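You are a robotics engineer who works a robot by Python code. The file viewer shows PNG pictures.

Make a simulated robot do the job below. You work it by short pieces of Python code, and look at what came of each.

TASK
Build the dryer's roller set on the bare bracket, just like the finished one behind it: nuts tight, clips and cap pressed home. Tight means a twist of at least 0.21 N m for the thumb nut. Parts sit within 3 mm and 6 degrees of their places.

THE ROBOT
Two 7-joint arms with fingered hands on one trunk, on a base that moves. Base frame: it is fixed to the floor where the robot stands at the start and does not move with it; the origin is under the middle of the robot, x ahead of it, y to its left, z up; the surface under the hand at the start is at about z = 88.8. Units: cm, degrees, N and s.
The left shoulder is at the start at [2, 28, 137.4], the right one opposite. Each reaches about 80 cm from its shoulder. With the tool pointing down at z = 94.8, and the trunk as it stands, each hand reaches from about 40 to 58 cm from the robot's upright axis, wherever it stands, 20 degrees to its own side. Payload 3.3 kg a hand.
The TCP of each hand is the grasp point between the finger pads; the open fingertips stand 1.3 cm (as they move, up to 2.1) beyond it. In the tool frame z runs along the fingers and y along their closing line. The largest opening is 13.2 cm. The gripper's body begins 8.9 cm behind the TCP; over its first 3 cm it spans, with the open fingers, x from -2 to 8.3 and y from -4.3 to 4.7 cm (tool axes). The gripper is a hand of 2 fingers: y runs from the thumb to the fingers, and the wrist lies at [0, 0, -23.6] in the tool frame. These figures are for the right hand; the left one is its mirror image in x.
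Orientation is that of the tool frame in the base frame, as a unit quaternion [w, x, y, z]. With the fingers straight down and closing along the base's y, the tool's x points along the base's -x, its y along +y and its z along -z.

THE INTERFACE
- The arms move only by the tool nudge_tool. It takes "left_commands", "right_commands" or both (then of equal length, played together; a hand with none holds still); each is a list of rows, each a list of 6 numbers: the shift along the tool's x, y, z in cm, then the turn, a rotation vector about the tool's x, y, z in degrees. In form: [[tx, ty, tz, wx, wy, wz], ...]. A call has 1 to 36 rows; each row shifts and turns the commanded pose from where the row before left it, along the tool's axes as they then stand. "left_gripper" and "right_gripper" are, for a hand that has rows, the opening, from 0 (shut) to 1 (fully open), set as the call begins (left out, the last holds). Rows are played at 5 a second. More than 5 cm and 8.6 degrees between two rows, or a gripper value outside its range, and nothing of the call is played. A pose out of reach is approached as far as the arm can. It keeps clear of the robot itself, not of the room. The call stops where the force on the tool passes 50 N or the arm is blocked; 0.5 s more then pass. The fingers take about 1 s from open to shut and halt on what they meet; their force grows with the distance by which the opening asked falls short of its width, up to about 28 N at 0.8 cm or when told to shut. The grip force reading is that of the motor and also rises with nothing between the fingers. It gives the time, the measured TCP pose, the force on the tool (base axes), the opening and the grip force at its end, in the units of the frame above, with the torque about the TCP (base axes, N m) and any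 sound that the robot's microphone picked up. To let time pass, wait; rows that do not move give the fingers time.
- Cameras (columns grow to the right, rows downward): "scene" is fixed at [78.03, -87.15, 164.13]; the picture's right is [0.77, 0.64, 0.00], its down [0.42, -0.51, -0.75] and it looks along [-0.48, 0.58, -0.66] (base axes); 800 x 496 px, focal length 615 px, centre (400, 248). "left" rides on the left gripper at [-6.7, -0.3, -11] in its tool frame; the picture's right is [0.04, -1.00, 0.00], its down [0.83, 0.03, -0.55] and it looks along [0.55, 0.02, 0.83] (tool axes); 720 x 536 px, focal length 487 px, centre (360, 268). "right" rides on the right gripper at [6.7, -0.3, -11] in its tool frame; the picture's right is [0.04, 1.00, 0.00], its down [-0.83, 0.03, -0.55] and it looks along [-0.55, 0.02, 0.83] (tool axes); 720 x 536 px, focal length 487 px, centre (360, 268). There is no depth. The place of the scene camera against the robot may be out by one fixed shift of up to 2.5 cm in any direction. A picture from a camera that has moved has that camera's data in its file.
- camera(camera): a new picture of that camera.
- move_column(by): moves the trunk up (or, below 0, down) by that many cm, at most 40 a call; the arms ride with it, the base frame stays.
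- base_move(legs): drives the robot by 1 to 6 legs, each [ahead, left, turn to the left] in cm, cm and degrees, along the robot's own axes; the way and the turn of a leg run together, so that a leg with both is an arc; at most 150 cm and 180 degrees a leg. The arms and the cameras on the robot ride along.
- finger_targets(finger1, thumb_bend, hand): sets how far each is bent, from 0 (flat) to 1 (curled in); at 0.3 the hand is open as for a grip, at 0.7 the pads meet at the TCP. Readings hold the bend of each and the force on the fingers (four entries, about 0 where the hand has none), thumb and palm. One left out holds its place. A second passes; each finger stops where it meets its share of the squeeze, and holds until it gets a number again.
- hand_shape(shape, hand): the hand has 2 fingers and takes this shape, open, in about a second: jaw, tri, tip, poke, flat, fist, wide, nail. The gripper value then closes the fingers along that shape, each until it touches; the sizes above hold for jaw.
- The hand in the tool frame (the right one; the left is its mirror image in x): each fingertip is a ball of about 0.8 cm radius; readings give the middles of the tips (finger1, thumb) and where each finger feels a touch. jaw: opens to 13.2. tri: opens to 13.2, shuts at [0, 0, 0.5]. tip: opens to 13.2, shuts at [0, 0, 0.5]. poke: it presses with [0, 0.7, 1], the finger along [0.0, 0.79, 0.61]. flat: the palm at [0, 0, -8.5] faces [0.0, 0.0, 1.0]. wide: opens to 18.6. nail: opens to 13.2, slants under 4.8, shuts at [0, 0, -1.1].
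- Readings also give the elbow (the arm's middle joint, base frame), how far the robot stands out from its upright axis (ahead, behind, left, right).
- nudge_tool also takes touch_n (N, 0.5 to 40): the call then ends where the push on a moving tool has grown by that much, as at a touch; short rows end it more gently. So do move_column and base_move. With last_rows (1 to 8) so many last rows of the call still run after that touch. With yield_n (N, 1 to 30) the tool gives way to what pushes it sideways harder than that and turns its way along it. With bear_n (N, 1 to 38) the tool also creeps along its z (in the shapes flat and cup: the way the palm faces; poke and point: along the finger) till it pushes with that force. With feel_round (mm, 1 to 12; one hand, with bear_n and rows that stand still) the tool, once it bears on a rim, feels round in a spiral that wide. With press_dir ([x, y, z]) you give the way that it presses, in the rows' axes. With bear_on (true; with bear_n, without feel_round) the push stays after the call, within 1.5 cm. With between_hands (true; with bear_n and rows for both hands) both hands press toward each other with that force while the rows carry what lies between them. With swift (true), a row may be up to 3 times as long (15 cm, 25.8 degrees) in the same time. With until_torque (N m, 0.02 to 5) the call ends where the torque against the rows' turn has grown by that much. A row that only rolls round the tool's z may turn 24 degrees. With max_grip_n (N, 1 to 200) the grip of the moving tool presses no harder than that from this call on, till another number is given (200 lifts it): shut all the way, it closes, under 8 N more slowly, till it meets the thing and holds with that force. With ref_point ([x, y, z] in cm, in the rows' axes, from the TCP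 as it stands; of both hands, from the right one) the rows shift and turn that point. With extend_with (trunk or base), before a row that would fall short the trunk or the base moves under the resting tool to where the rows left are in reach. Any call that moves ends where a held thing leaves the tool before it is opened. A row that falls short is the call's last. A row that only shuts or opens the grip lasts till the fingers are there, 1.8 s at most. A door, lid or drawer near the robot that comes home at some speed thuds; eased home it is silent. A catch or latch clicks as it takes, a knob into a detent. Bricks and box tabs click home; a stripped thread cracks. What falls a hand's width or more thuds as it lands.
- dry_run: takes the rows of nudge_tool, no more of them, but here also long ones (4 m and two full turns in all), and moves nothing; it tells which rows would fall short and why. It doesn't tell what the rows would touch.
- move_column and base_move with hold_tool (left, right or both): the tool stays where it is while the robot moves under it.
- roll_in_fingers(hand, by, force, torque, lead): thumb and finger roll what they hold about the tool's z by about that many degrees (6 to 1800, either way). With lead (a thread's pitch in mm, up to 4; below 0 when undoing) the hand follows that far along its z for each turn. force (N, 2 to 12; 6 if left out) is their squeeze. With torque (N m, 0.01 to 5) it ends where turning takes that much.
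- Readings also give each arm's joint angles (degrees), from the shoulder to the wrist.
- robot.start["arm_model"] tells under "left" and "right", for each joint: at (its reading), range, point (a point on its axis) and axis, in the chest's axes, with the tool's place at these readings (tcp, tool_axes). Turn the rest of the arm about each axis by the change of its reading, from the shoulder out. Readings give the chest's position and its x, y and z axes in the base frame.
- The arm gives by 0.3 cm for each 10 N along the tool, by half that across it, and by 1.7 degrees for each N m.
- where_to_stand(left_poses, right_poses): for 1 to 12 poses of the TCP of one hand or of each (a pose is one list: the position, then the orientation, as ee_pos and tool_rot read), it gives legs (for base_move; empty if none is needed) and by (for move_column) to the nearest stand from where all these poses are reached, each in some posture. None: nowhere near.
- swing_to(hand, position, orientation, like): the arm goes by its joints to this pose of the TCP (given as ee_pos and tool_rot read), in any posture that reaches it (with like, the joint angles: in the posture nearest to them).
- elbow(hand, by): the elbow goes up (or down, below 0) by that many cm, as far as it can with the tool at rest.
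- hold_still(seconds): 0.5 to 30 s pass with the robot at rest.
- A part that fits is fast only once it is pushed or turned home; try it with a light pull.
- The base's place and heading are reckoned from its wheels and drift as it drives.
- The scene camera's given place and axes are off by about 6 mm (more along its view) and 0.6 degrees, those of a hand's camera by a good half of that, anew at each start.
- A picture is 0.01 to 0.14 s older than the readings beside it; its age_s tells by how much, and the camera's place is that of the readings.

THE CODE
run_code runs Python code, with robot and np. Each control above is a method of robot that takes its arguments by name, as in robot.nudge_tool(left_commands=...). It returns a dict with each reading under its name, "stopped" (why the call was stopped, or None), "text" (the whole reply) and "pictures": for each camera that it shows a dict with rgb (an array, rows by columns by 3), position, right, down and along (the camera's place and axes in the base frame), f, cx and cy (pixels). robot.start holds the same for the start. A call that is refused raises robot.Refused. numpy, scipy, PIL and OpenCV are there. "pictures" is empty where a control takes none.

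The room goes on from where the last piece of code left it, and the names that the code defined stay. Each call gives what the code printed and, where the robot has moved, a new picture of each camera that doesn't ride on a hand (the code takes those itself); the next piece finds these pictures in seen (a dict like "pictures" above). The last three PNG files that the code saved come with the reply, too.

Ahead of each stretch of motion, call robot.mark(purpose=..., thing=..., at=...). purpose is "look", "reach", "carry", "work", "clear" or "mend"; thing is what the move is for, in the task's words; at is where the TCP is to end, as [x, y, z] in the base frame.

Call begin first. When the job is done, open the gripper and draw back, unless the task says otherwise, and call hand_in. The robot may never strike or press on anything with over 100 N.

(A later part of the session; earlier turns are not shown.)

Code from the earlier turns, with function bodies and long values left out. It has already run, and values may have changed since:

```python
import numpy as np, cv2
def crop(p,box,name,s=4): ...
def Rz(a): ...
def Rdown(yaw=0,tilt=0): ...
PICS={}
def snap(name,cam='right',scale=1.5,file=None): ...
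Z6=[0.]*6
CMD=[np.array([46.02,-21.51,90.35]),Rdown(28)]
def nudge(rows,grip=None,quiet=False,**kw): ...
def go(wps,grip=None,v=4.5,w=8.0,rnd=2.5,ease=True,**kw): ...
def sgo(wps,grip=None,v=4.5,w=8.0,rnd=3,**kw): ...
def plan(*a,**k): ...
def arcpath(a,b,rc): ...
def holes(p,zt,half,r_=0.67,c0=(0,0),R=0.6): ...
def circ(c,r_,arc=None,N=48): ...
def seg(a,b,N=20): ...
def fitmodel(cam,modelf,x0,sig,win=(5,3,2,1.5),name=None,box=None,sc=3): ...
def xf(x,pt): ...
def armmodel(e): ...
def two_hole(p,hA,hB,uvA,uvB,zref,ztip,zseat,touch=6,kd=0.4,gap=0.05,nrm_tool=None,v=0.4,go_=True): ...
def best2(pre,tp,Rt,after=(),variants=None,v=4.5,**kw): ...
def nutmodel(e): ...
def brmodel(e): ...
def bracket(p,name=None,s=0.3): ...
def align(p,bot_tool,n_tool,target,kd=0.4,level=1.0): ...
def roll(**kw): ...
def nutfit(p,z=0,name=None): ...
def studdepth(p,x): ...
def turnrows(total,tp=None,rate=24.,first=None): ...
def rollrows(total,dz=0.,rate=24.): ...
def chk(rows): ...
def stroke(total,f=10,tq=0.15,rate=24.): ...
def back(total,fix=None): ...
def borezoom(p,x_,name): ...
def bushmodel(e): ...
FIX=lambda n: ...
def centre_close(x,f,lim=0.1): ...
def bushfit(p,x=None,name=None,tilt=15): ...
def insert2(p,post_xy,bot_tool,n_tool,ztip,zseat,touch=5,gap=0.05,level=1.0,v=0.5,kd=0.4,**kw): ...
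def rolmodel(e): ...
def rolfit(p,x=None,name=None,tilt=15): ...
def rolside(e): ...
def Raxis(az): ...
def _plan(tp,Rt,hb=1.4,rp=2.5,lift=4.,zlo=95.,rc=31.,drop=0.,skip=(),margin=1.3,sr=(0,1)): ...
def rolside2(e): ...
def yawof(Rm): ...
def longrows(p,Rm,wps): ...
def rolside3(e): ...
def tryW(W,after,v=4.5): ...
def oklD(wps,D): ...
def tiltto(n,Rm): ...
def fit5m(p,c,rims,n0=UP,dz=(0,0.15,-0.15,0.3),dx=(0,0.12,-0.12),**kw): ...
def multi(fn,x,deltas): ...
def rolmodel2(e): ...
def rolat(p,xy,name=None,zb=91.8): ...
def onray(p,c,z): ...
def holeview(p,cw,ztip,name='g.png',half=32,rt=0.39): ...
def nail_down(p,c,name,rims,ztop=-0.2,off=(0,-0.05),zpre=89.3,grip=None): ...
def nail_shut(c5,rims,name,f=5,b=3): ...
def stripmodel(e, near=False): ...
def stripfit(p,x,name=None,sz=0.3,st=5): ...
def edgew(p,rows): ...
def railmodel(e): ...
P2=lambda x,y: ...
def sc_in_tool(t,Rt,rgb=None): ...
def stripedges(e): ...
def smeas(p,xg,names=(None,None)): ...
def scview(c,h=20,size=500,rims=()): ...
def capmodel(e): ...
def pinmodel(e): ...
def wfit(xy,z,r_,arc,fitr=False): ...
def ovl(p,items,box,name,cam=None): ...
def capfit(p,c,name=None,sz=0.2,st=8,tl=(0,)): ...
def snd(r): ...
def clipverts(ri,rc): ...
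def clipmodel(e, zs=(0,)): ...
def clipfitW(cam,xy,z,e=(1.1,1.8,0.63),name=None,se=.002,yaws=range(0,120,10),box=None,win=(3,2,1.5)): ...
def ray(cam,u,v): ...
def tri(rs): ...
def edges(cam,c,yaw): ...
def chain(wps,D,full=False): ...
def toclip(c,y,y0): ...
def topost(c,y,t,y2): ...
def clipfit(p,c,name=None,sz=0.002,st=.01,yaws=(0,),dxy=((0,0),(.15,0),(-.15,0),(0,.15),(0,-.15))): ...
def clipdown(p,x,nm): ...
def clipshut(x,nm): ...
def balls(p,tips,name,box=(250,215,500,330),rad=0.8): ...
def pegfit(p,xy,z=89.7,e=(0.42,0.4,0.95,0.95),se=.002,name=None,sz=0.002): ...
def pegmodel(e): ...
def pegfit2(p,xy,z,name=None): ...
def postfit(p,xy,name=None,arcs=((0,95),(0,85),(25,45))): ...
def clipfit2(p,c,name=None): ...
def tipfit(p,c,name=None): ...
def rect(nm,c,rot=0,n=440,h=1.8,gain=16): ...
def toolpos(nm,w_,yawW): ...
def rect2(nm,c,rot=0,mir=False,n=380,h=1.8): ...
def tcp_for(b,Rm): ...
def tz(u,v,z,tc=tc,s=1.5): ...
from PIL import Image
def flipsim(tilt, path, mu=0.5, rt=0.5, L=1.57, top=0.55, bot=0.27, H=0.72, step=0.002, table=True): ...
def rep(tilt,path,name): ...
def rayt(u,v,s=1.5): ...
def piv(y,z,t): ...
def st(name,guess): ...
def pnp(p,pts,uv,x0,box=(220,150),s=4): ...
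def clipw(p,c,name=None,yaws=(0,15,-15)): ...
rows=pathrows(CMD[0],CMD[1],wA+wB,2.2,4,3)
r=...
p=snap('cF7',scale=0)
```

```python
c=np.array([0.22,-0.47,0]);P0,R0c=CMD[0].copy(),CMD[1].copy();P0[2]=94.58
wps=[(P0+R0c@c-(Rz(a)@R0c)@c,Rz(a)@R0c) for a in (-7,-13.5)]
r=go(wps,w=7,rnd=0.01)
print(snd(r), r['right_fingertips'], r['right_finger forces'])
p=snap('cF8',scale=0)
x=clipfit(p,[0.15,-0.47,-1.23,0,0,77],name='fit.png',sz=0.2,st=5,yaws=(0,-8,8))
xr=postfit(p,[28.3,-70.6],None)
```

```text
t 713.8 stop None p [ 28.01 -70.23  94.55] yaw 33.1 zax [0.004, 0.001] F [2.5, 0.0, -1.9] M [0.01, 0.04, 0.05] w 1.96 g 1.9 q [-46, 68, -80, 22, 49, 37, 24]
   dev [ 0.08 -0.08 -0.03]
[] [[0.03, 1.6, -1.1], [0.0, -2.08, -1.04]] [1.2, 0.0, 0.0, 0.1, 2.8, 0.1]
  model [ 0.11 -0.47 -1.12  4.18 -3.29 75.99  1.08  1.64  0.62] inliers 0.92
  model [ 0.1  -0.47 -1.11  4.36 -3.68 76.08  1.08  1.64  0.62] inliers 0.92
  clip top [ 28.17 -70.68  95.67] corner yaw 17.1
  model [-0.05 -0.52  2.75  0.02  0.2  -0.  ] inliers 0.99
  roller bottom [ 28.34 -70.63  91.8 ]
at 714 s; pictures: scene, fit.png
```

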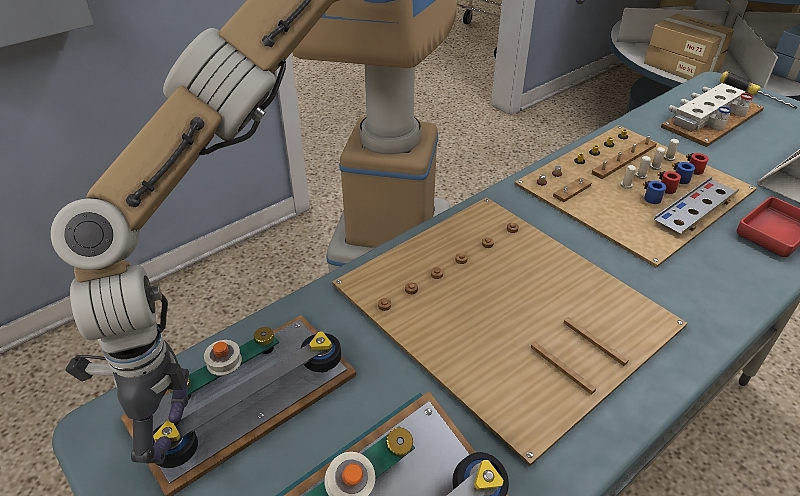

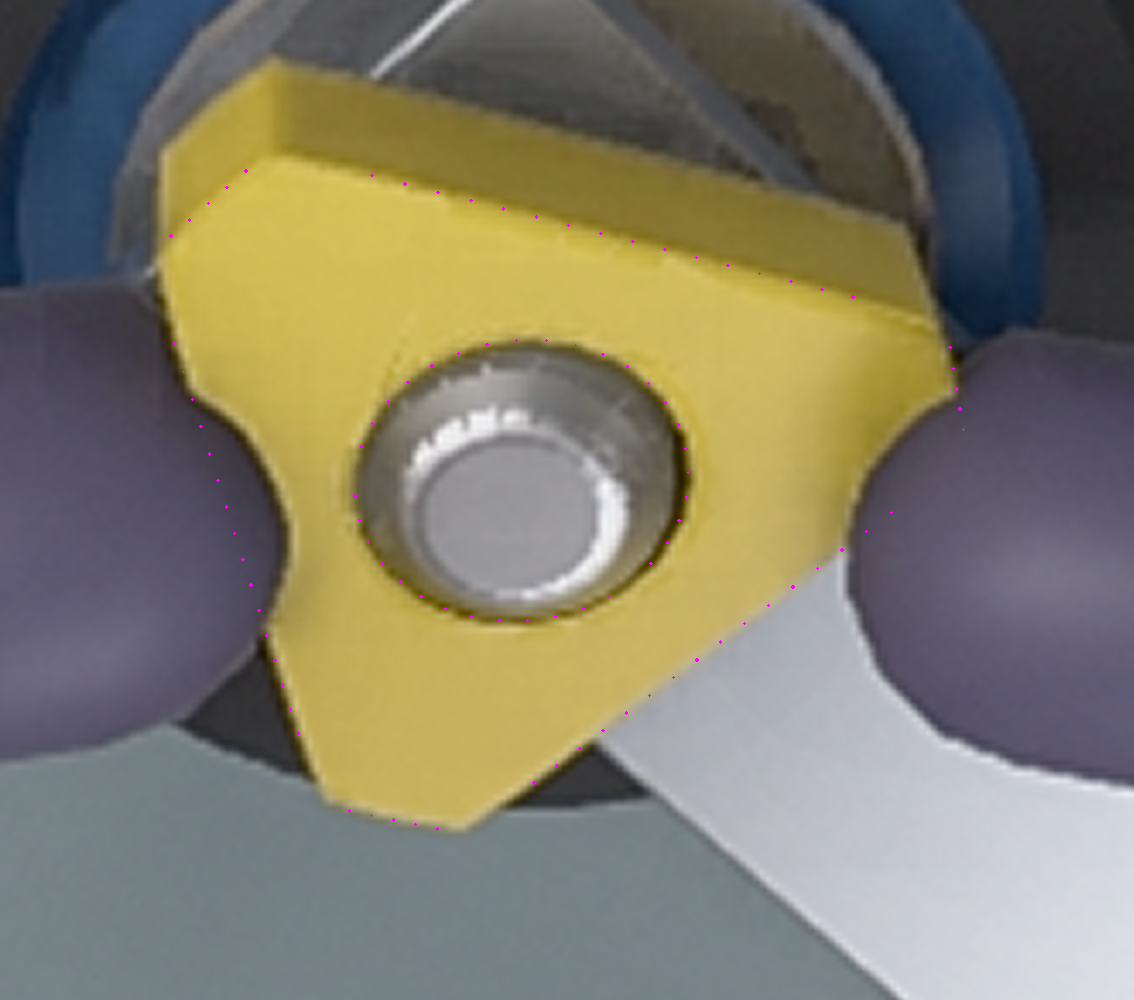

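```python
r=nudge([[0.03,0.02,0.1,0,0,0],[0.03,0.02,0.1,0,0,0],[0,0,0.06,0,0,0],Z6,Z6],touch_n=10)
print(snd(r), r['right_fingertips'], r['right_finger forces'])
p=snap('cF9',scale=0)
x=clipfit(p,[0.1,-0.47,-1.15,0,0,76],name='fit.png',sz=0.2,st=5,yaws=(0,-8,8))
xr=postfit(p,[28.3,-70.6],None)
```

```text
t 715.3 stop None p [ 28.   -70.17  94.42] yaw 33.1 zax [0.004, 0.001] F [0.8, -1.8, 1.6] M [0.01, 0.0, 0.0] w 1.76 g 1.9 q [-46, 67, -80, 22, 48, 37, 24]
   dev [ 0.12 -0.    0.11]
[] [[-0.07, 1.42, -1.21], [-0.02, -2.01, -1.16]] [0.5, 0.0, 0.1, 0.1, 3.3, 0.0]
  model [-0.08 -0.56 -1.29 -0.42 -1.43 80.08  1.08  1.64  0.62] inliers 0.81
  model [-0.03 -0.56 -1.37  0.45 -1.05 80.18  1.08  1.64  0.62] inliers 0.83
  clip top [ 28.37 -70.59  95.72] corner yaw 13.0
  model [-0.15 -0.61  2.5  -0.    0.25 -0.  ] inliers 0.94
  roller bottom [ 28.47 -70.59  91.92]
at 715 s; pictures: scene, fit.png
```

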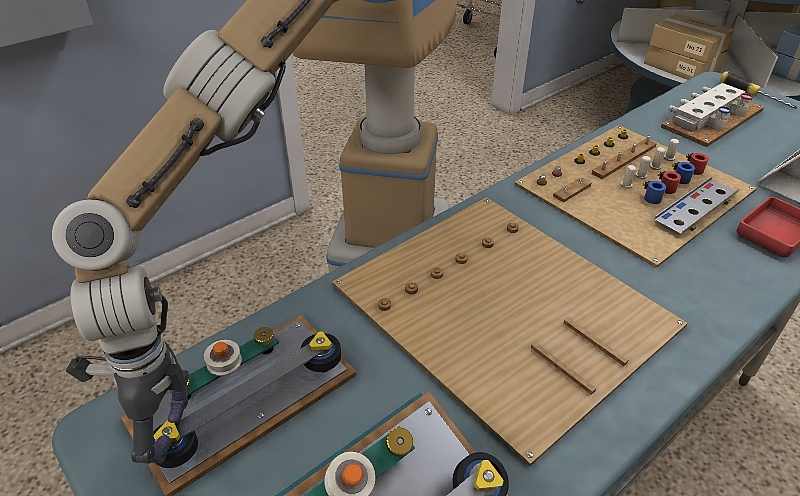

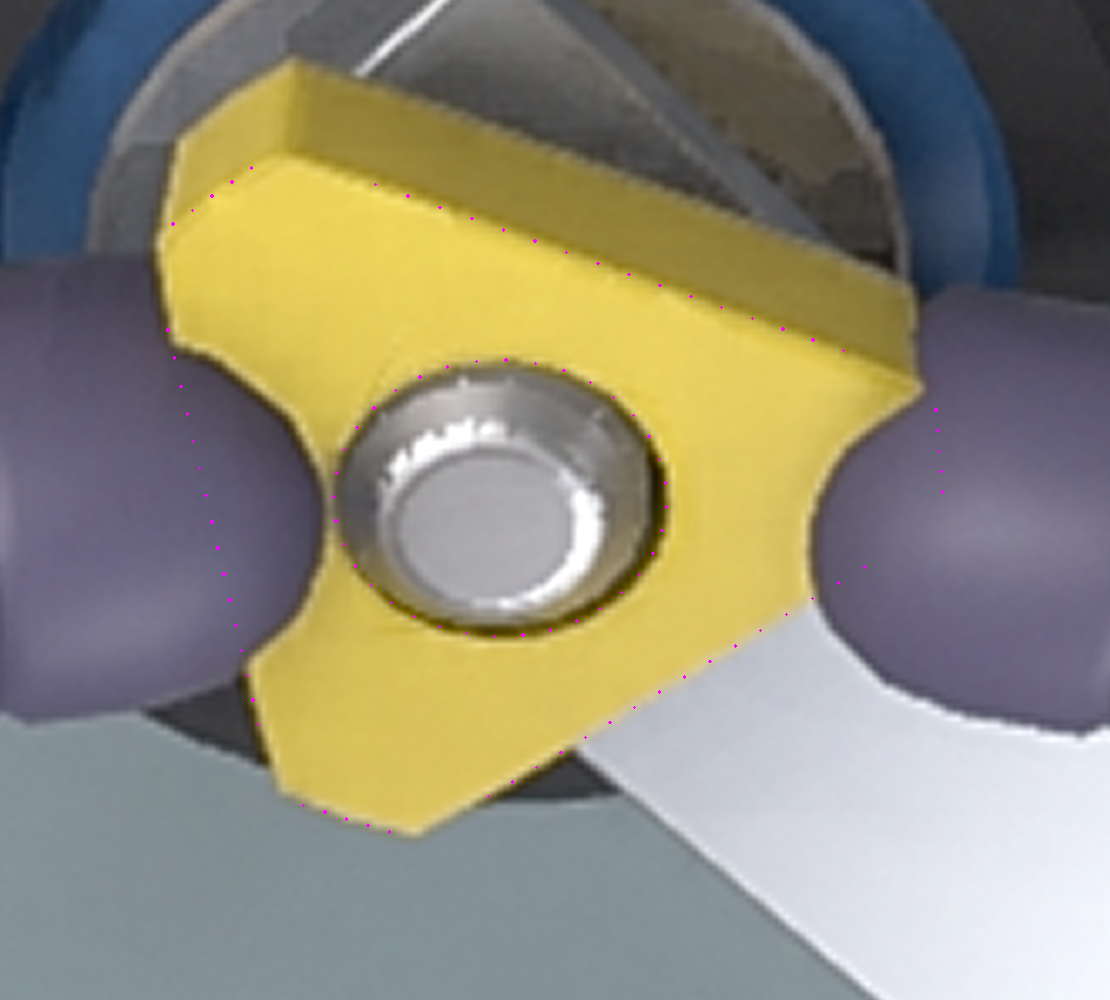

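```python
c=np.array([0.08,-0.52,0]);P0,R0c=CMD[0].copy(),CMD[1].copy()
wps=[(P0+R0c@c-(Rz(a)@R0c)@c,Rz(a)@R0c) for a in (5,)]
r=go(wps,w=4,rnd=0.01)
print(snd(r), r['right_fingertips'], r['right_finger forces'])
p=snap('cG0',scale=0)
x=clipfit(p,[-0.05,-0.55,-1.3,0,0,80],name='fit.png',sz=0.2,st=5,yaws=(0,-5,5))
xr=postfit(p,[28.3,-70.6],None)
```

```text
t 716.2 stop None p [ 28.04 -70.15  94.42] yaw 38.2 zax [-0.001, 0.002] F [2.1, -1.0, 2.3] M [0.03, 0.06, 0.02] w 1.63 g 2.2 q [-45, 66, -80, 20, 48, 38, 20]
   dev [0.17 0.04 0.08]
[] [[0.08, 1.29, -1.2], [0.06, -1.97, -1.12]] [0.1, 0.0, 0.1, 0.0, 2.8, 0.0]
  model [ 0.06 -0.51 -1.44  0.19 -1.87 78.24  1.08  1.64  0.62] inliers 0.85
  model [ 0.07 -0.51 -1.47  0.44 -1.68 78.34  1.08  1.64  0.62] inliers 0.85
  clip top [ 28.31 -70.59  95.86] corner yaw 19.9
  model [-0.08 -0.6   2.5   0.15  0.08  0.  ] inliers 0.95
  roller bottom [ 28.47 -70.56  91.92]
at 716 s; pictures: scene, fit.png
```

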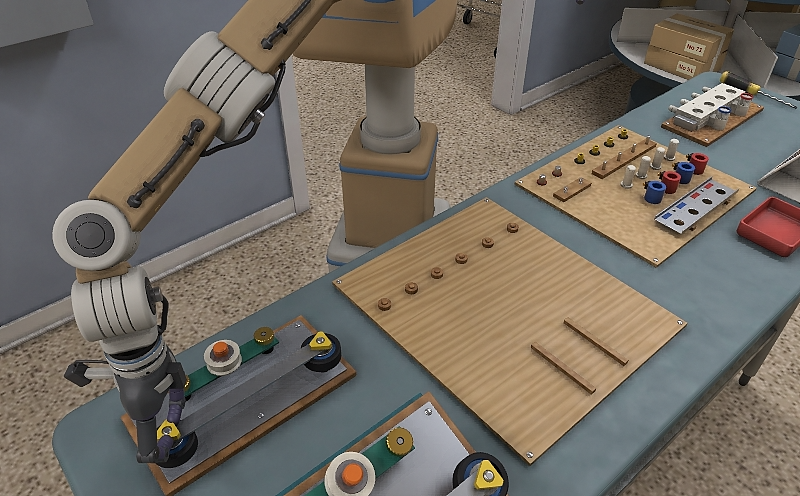

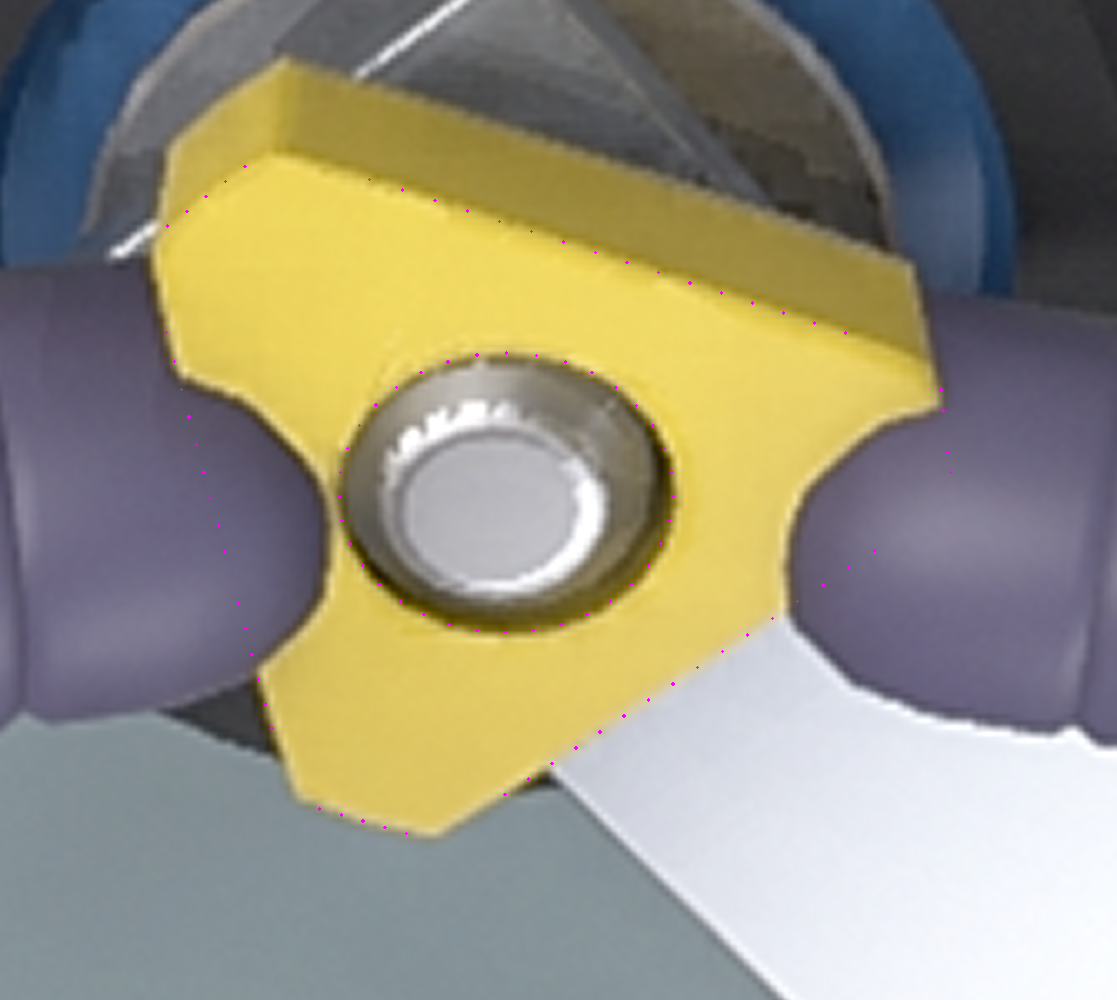

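```python
r=nudge([Z6,Z6,Z6],grip=4.0/13.2,max_grip_n=20)
print(snd(r), r['right_fingertips'], r['right_finger forces'])
p=snap('cG1',scale=0)
x=clipfit(p,[-0.0,-0.55,-1.2,0,0,79],name='fit.png',sz=0.2,st=3,yaws=(0,-5,5))
xr=postfit(p,[28.3,-70.6],None);print(xr[2]-x[2])
```

```text
t 718.0 stop None p [ 28.02 -70.17  94.32] yaw 38.2 zax [-0.001, 0.002] F [0.1, 0.1, 0.7] M [0.03, 0.02, -0.01] w 4.09 g 0.0 q [-45, 66, -80, 20, 48, 38, 19]
   >> heard: snap
   dev [ 0.11  0.01 -0.04]
['heard: snap'] [[-0.04, 2.74, -1.07], [0.01, -2.94, -1.08]] [0.0, 0.1, 0.0, 0.0, 0.3, 0.1]
  model [ 0.04 -0.59 -1.34 -0.12 -0.69 89.68  1.08  1.64  0.62] inliers 0.92
  model [ 0.05 -0.58 -1.36  0.13 -0.67 89.76  1.08  1.64  0.62] inliers 0.92
  clip top [ 28.35 -70.66  95.65] corner yaw 8.5
  model [-0.06 -0.6   2.42  0.15  0.1  -0.  ] inliers 0.94
  roller bottom [ 28.44 -70.59  91.9 ]
3.757661193456439
at 718 s; pictures: scene, fit.png
```

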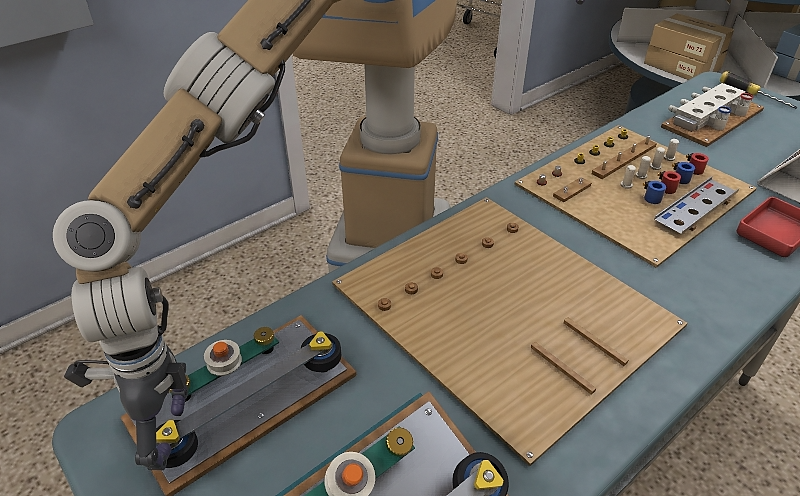

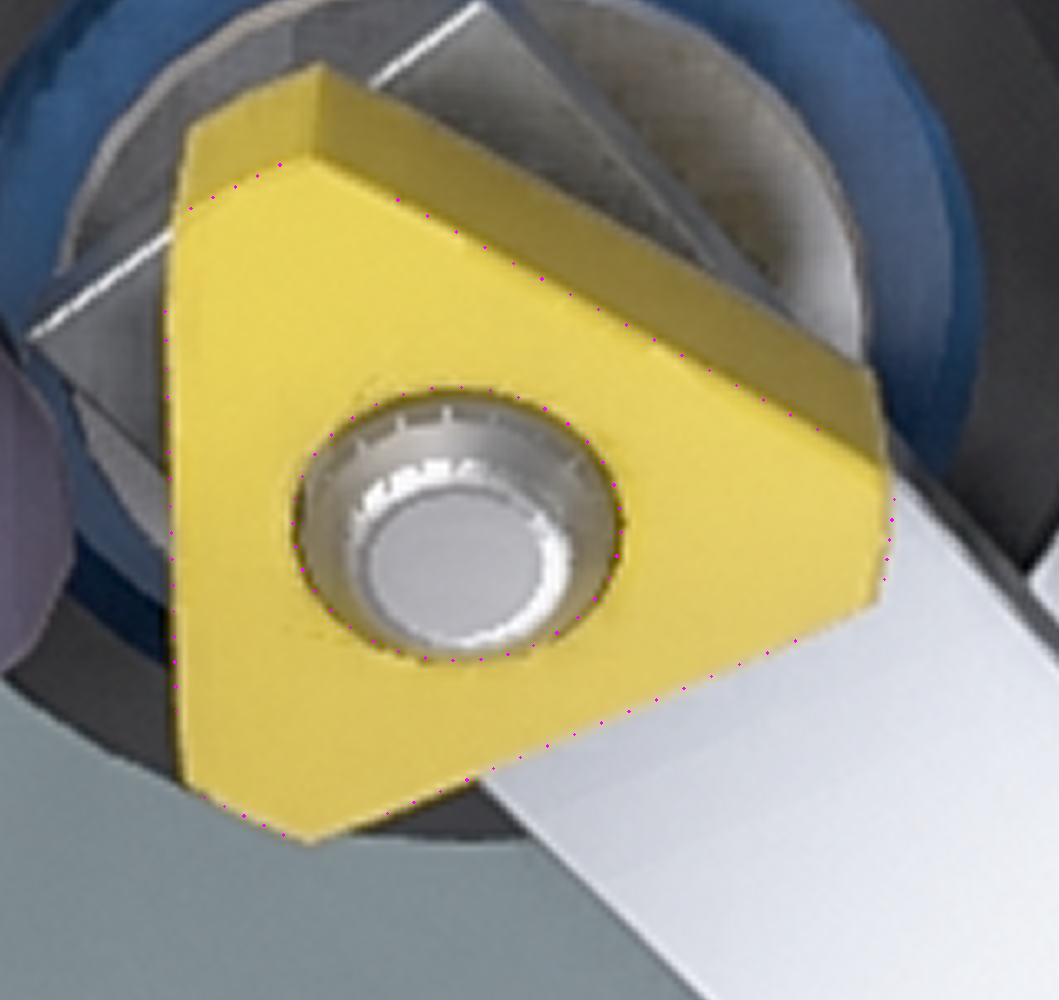

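```python
robot.mark(purpose='work',thing='right clip',at=[27.9,-70.4,94.6])
r=nudge([[0.07,-0.1,-0.15,0,0,0],[0.07,-0.1,-0.12,0,0,0],Z6],grip=3.4/13.2)
p=snap('cG2',scale=0)
x=clipfit(p,[-0.1,-0.4,-1.05,0,0,89.7],name='fit.png',sz=0.2,st=3)
xr=postfit(p,[28.3,-70.6],None);print(xr[2]-x[2])
```

```text
t 719.1 stop None p [ 27.91 -70.39  94.51] yaw 37.9 zax [-0.003, 0.003] F [-0.6, -0.1, 0.6] M [0.03, -0.02, 0.0] w 3.2 g 0.0 q [-46, 66, -77, 19, 47, 40, 18]
   dev [-0.04  0.03 -0.11]
  model [-0.14 -0.45 -1.11  0.05 -0.76 89.74  1.08  1.64  0.62] inliers 0.91
  model [-0.14 -0.45 -1.11  0.17 -0.91 89.79  1.08  1.64  0.62] inliers 0.91
  clip top [ 28.3  -70.66  95.62] corner yaw 8.2
  model [-0.25 -0.47  2.63  0.22  0.02  0.  ] inliers 0.95
  roller bottom [ 28.39 -70.6   91.88]
3.7385935308308165
at 719 s; pictures: scene, fit.png
```

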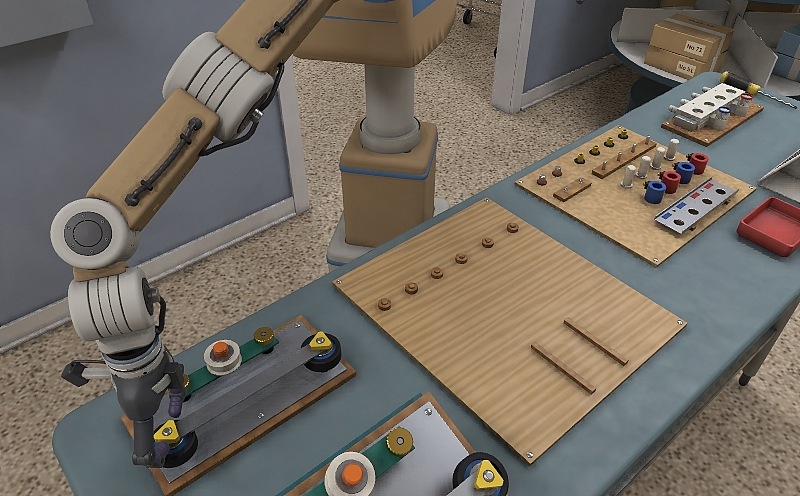

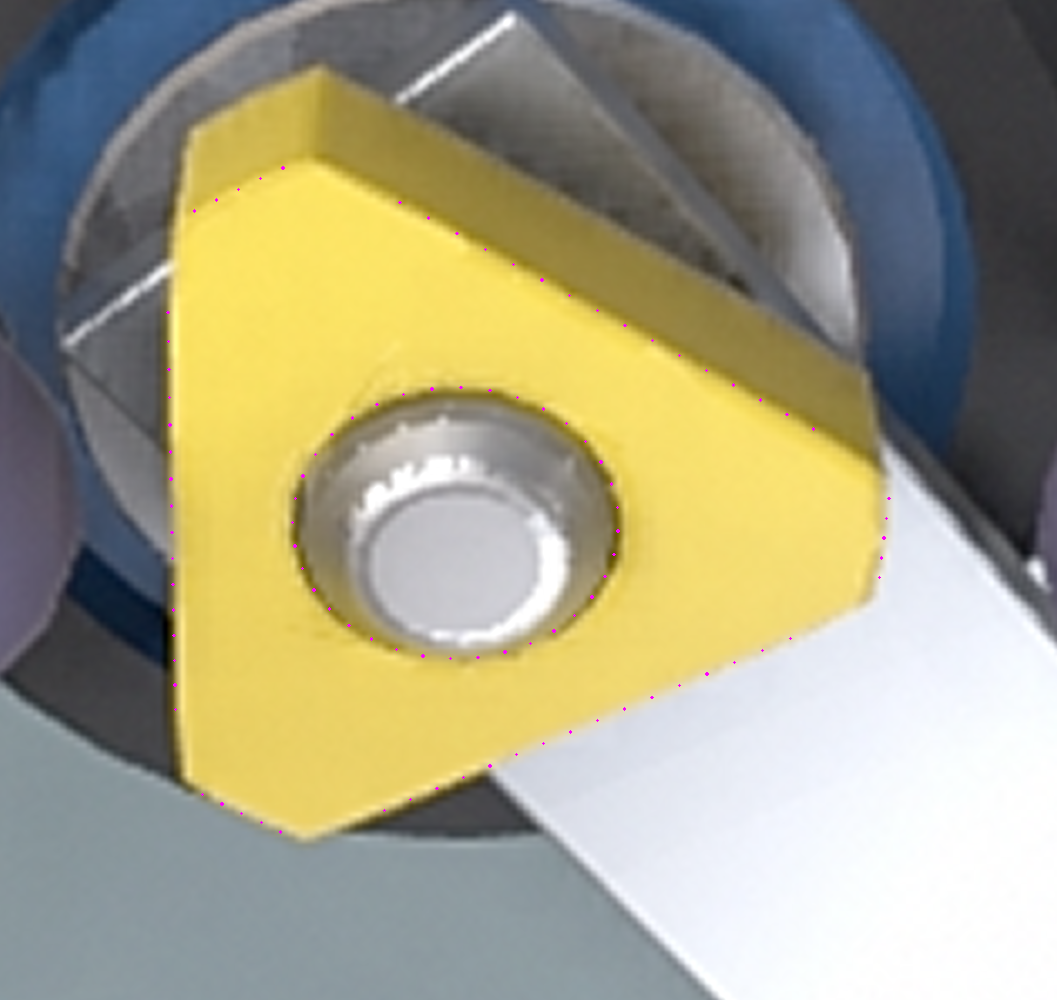

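```python
r=nudge([Z6,Z6],grip=0.0,max_grip_n=2)
print(snd(r), r['right_fingertips'], r['right_finger forces'])
c=np.array([0.0,-0.43,0]);P0,R0c=CMD[0].copy(),CMD[1].copy()
wps=[(P0+R0c@c-(Rz(a)@R0c)@c,Rz(a)@R0c) for a in (10.5,)]
r=go(wps,w=3,rnd=0.01)
print(snd(r), r['right_fingertips'], r['right_finger forces'])
p=snap('cG3',scale=0)
x=clipfit(p,[-0.14,-0.45,-1.1,0,0,92],name='fit.png',sz=0.2,st=3,yaws=(0,5,10))
xr=postfit(p,[28.3,-70.6],None);print(xr[2]-x[2])
```

```text
t 720.4 stop None p [ 27.95 -70.39  94.51] yaw 38.1 zax [-0.001, 0.004] F [-0.8, 0.1, 0.3] M [0.0, 0.01, 0.01] w 2.41 g 2.0 q [-46, 66, -77, 19, 47, 40, 18]
   dev [ 0.01  0.02 -0.08]
[] [[-0.03, 1.88, -1.02], [-0.02, -2.13, -1.12]] [2.4, 0.1, 0.0, 0.0, 1.6, 0.0]
t 721.8 stop None p [ 27.84 -70.44  94.49] yaw 48.4 zax [-0.0, -0.004] F [-1.8, -0.9, 0.5] M [0.01, 0.01, -0.02] w 2.31 g 1.1 q [-45, 65, -79, 17, 49, 39, 10]
   dev [-0.05  0.02 -0.08]
[] [[0.02, 1.79, -1.06], [-0.02, -2.13, -1.12]] [1.7, 0.0, 0.1, 0.0, 1.6, 0.0]
  model [-0.15 -0.44 -1.12 -0.65 -0.24 99.73  1.08  1.64  0.62] inliers 0.83
  model [-0.15 -0.44 -1.12 -0.74 -0.2  99.75  1.08  1.64  0.62] inliers 0.80
  clip top [ 28.27 -70.62  95.61] corner yaw 8.7
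  model [-0.28 -0.46  2.64 -0.09 -0.15  0.  ] inliers 0.92
  roller bottom [ 28.37 -70.55  91.85]
3.7657130411351076
at 722 s; pictures: scene, fit.png
```

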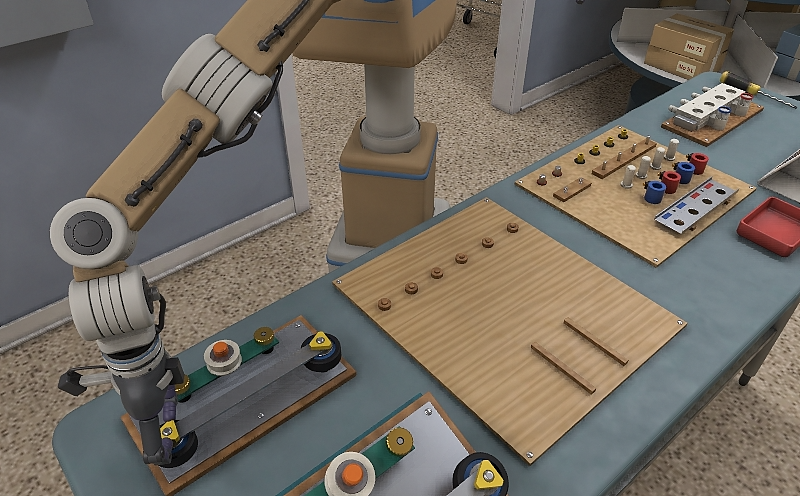

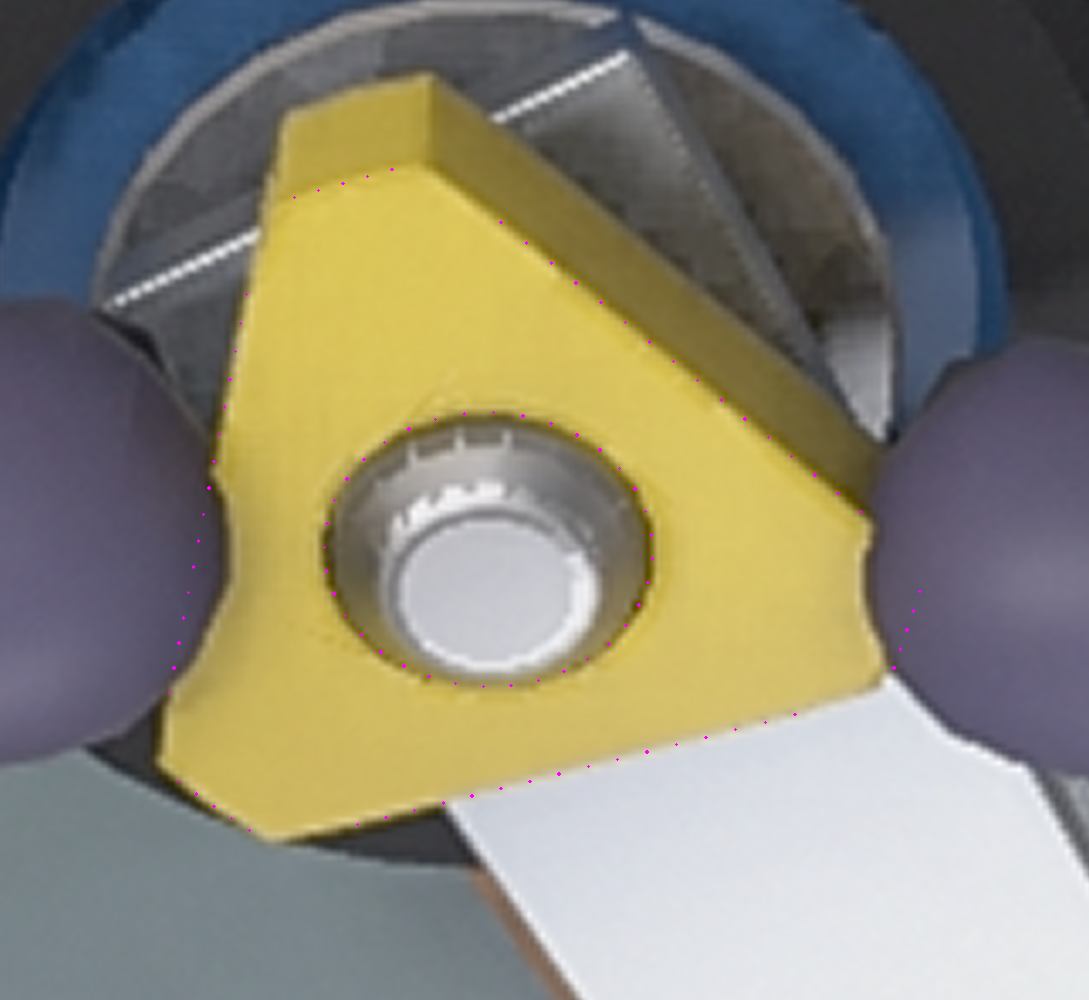

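```python
robot.mark(purpose='clear',thing='right clip',at=[26,-60,110])
r=nudge([Z6,Z6],grip=4.4/13.2,max_grip_n=200)
print(snd(r))
P0=CMD[0].copy()
r=sgo([(P0+[0,0,2.5],None)],v=1.2)
p=snap('cG4',scale=0)
x=clipfit(p,[-0.15,-0.44,1.4,0,0,99.7],sz=0.2,st=3)
xr=postfit(p,[28.3,-70.6],None);print(xr[2]-x[2])
r=sgo([([27.5,-68,102],None),([26,-60,110],Rdown(40,0))],grip=1.0,v=3,rnd=3)
print(snd(r))
p=snap('cG5',scale=1.5)
q=snap('sG5',cam='scene',scale=2)
```

```text
t 723.0 stop None p [ 27.88 -70.41  94.49] yaw 48.4 zax [-0.002, -0.005] F [-0.1, -0.7, 0.8] M [-0.03, 0.0, 0.02] w 4.18 g 0.1 q [-45, 65, -79, 17, 49, 39, 10]
   dev [ 0.01  0.05 -0.06]
[]
t 724.2 stop None p [ 27.86 -70.41  96.92] yaw 48.4 zax [0.006, 0.001] F [1.1, -0.1, -0.4] M [0.01, 0.03, 0.04] w 4.21 g 0.0 q [-49, 67, -88, 15, 60, 32, 22]
   dev [-0.02  0.03 -0.12]
  model [ -0.11  -0.49   1.26   0.08  -0.59 100.01   1.08   1.64   0.62] inliers 0.95
  clip top [ 28.31 -70.65  95.67] corner yaw 8.4
  model [-0.22 -0.51  5.05 -0.18  0.26 -0.  ] inliers 0.97
  roller bottom [ 28.41 -70.58  91.88]
3.7907060065205456
t 726.7 stop None p [ 26.02 -60.07 109.89] yaw 40.0 zax [0.004, -0.001] F [-0.1, 0.2, -0.1] M [-0.04, 0.01, 0.01] w 13.12 g 0.0 q [-40, 111, -111, 100, 62, 11, -7]
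   dev [ 0.02 -0.07 -0.11]
[]
at 727 s; pictures: scene, cG5.png, sG5.png
```

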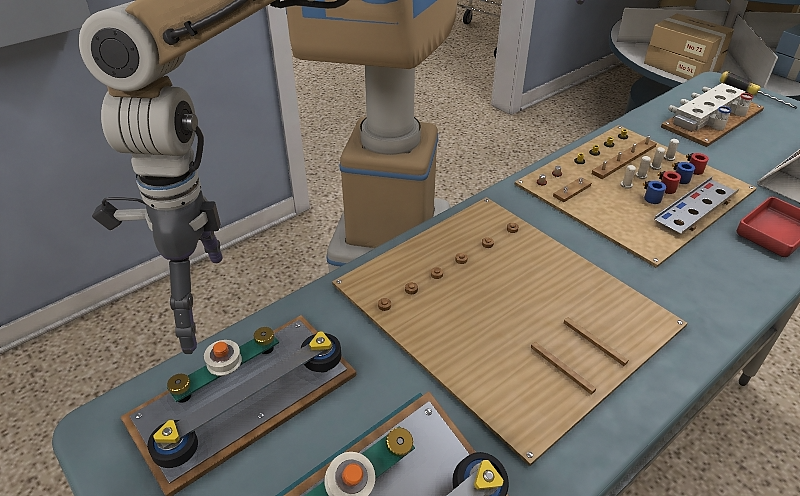

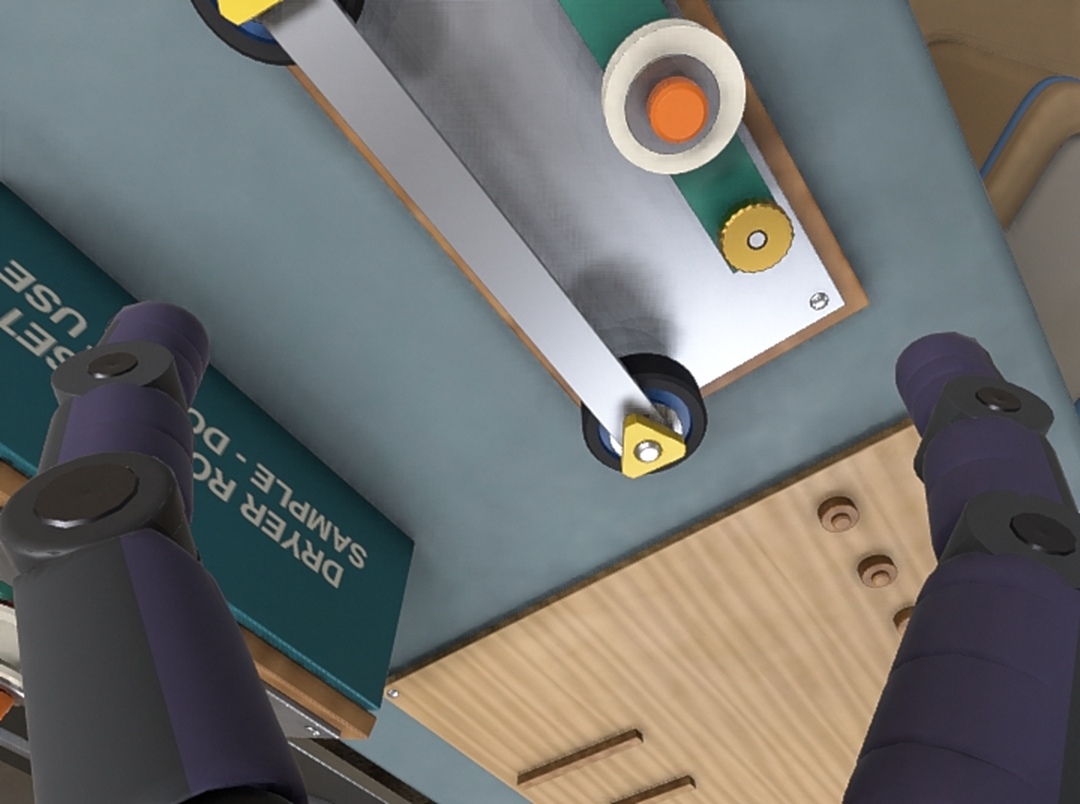

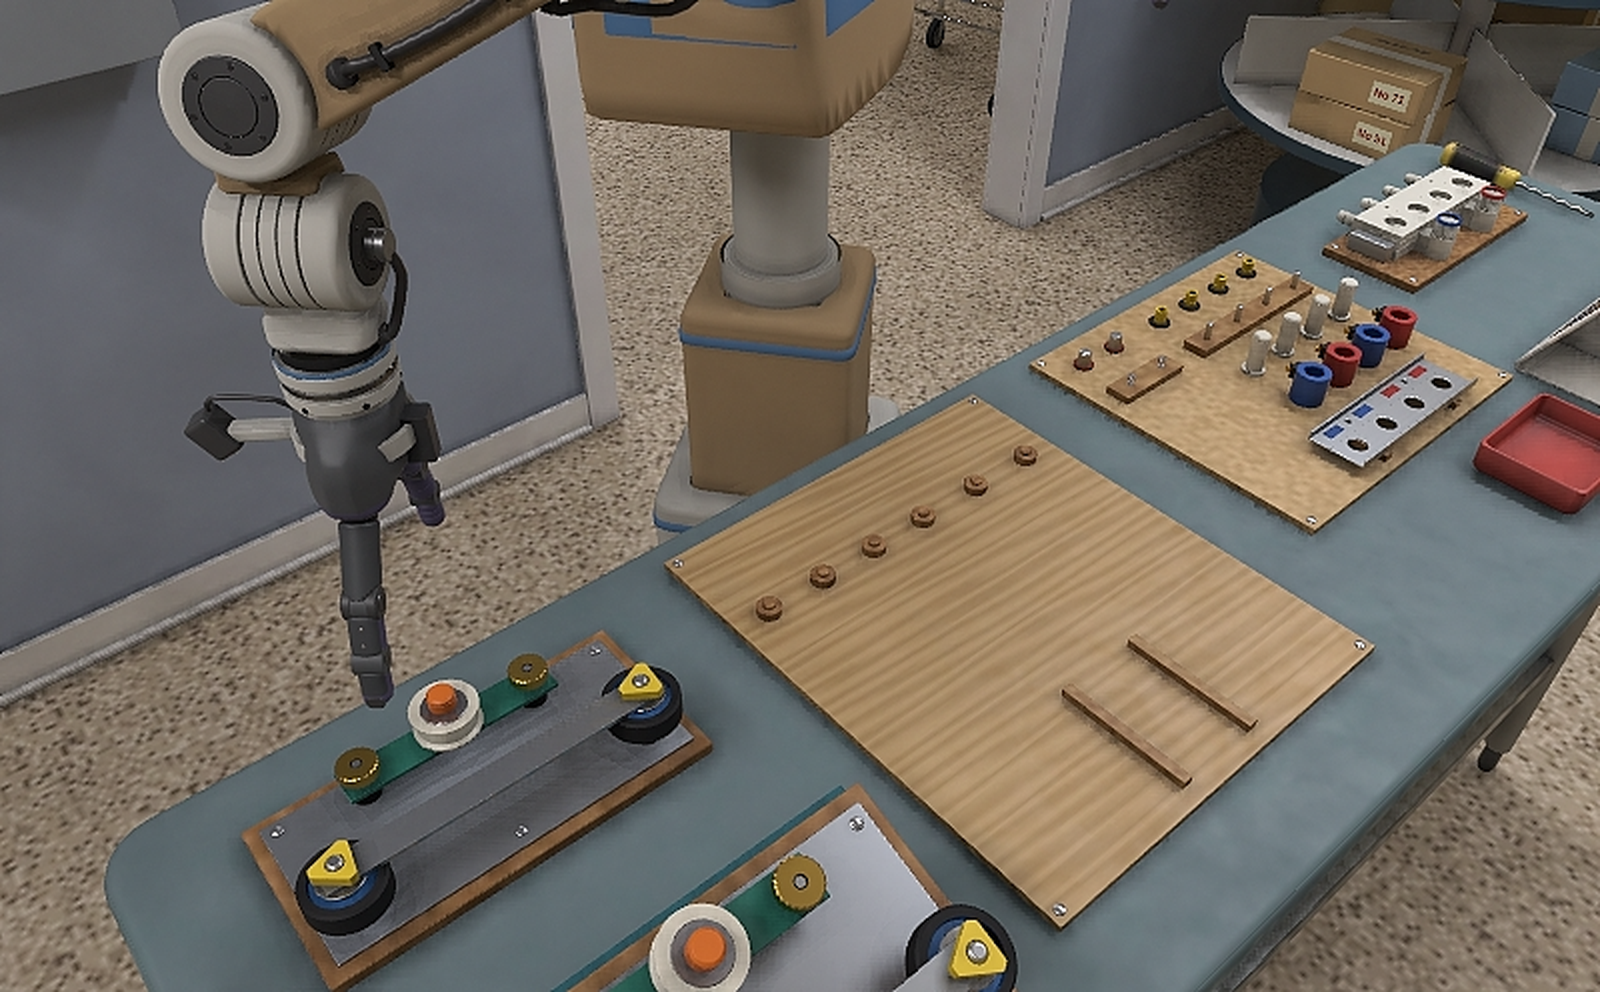

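```python
a=robot.start['pictures']['scene']['rgb'];b=PICS['sG5']['rgb']
Image.fromarray(np.vstack([a,b])).resize((1200,1488),Image.BICUBIC).save('cmp.png')
crop(PICS['sG5'],(110,300,520,496),'fin.png',3.6)
```

```text
at 727 s; pictures: cmp.png, fin.png
```

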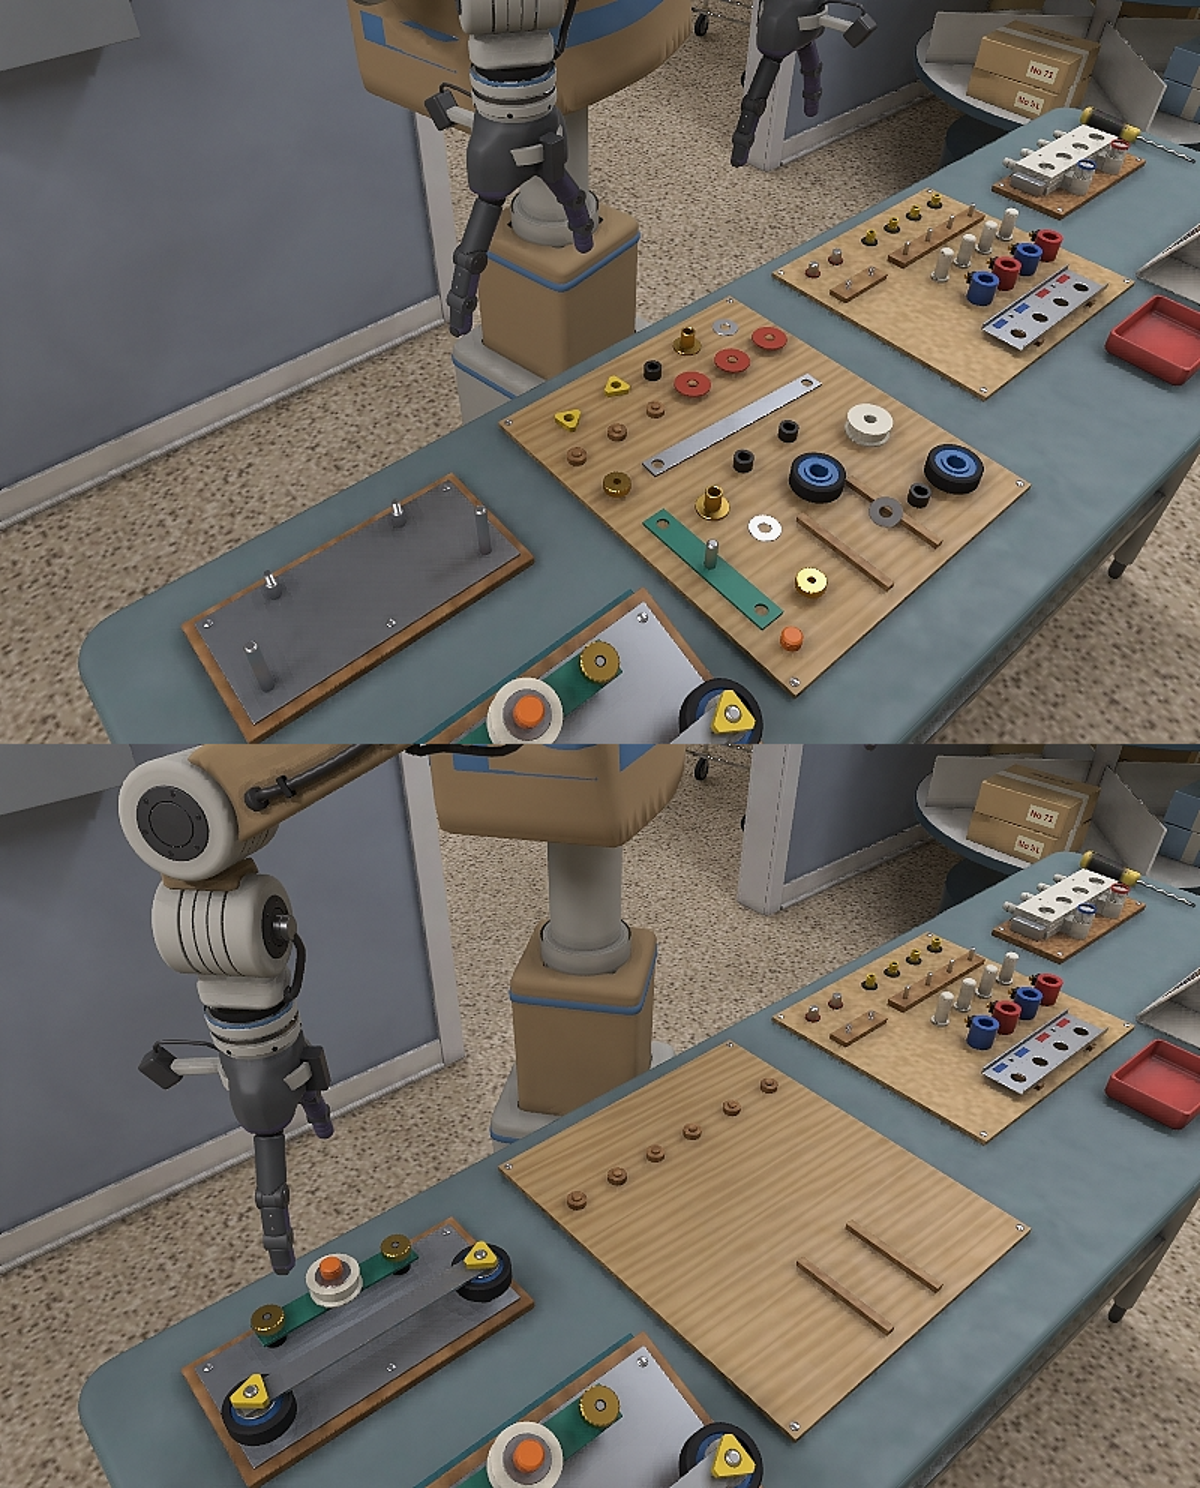

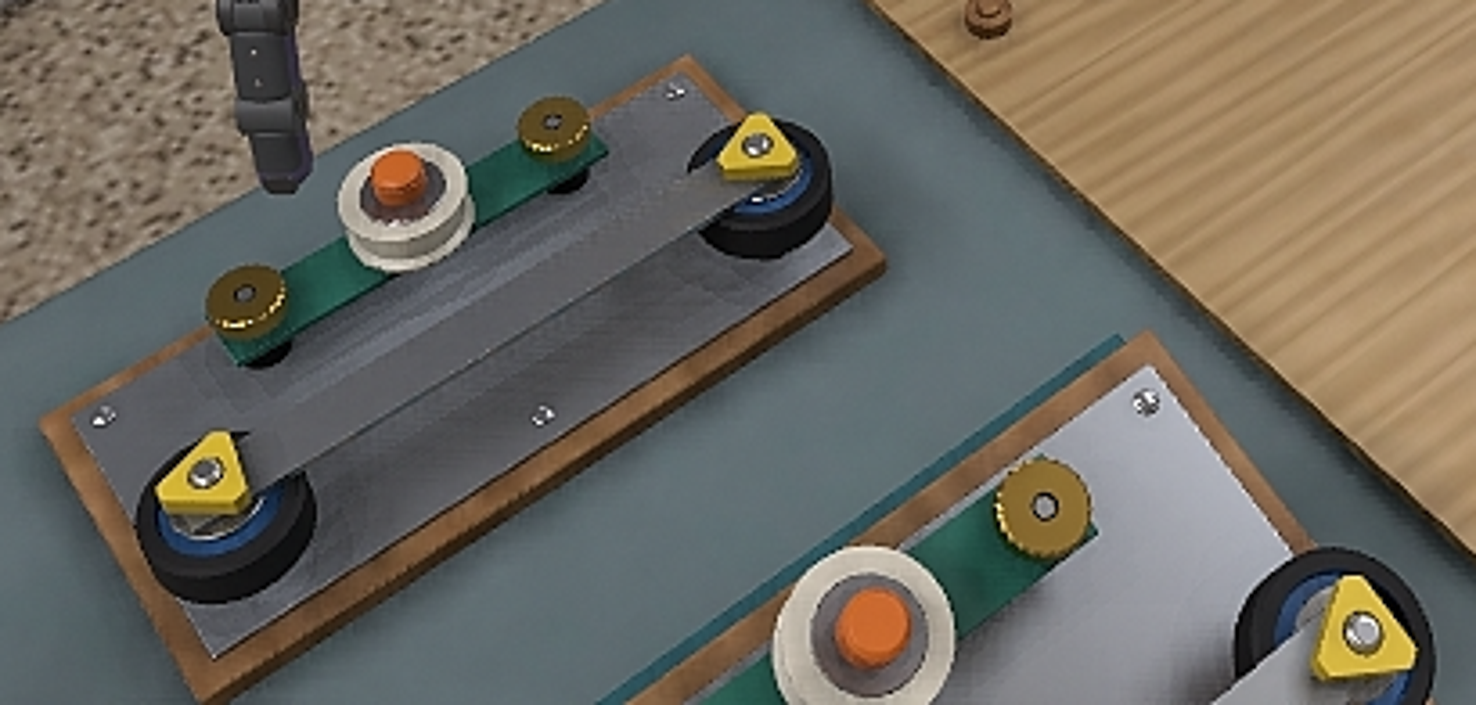

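Request:
hand_in()

```text
Handed in.
```

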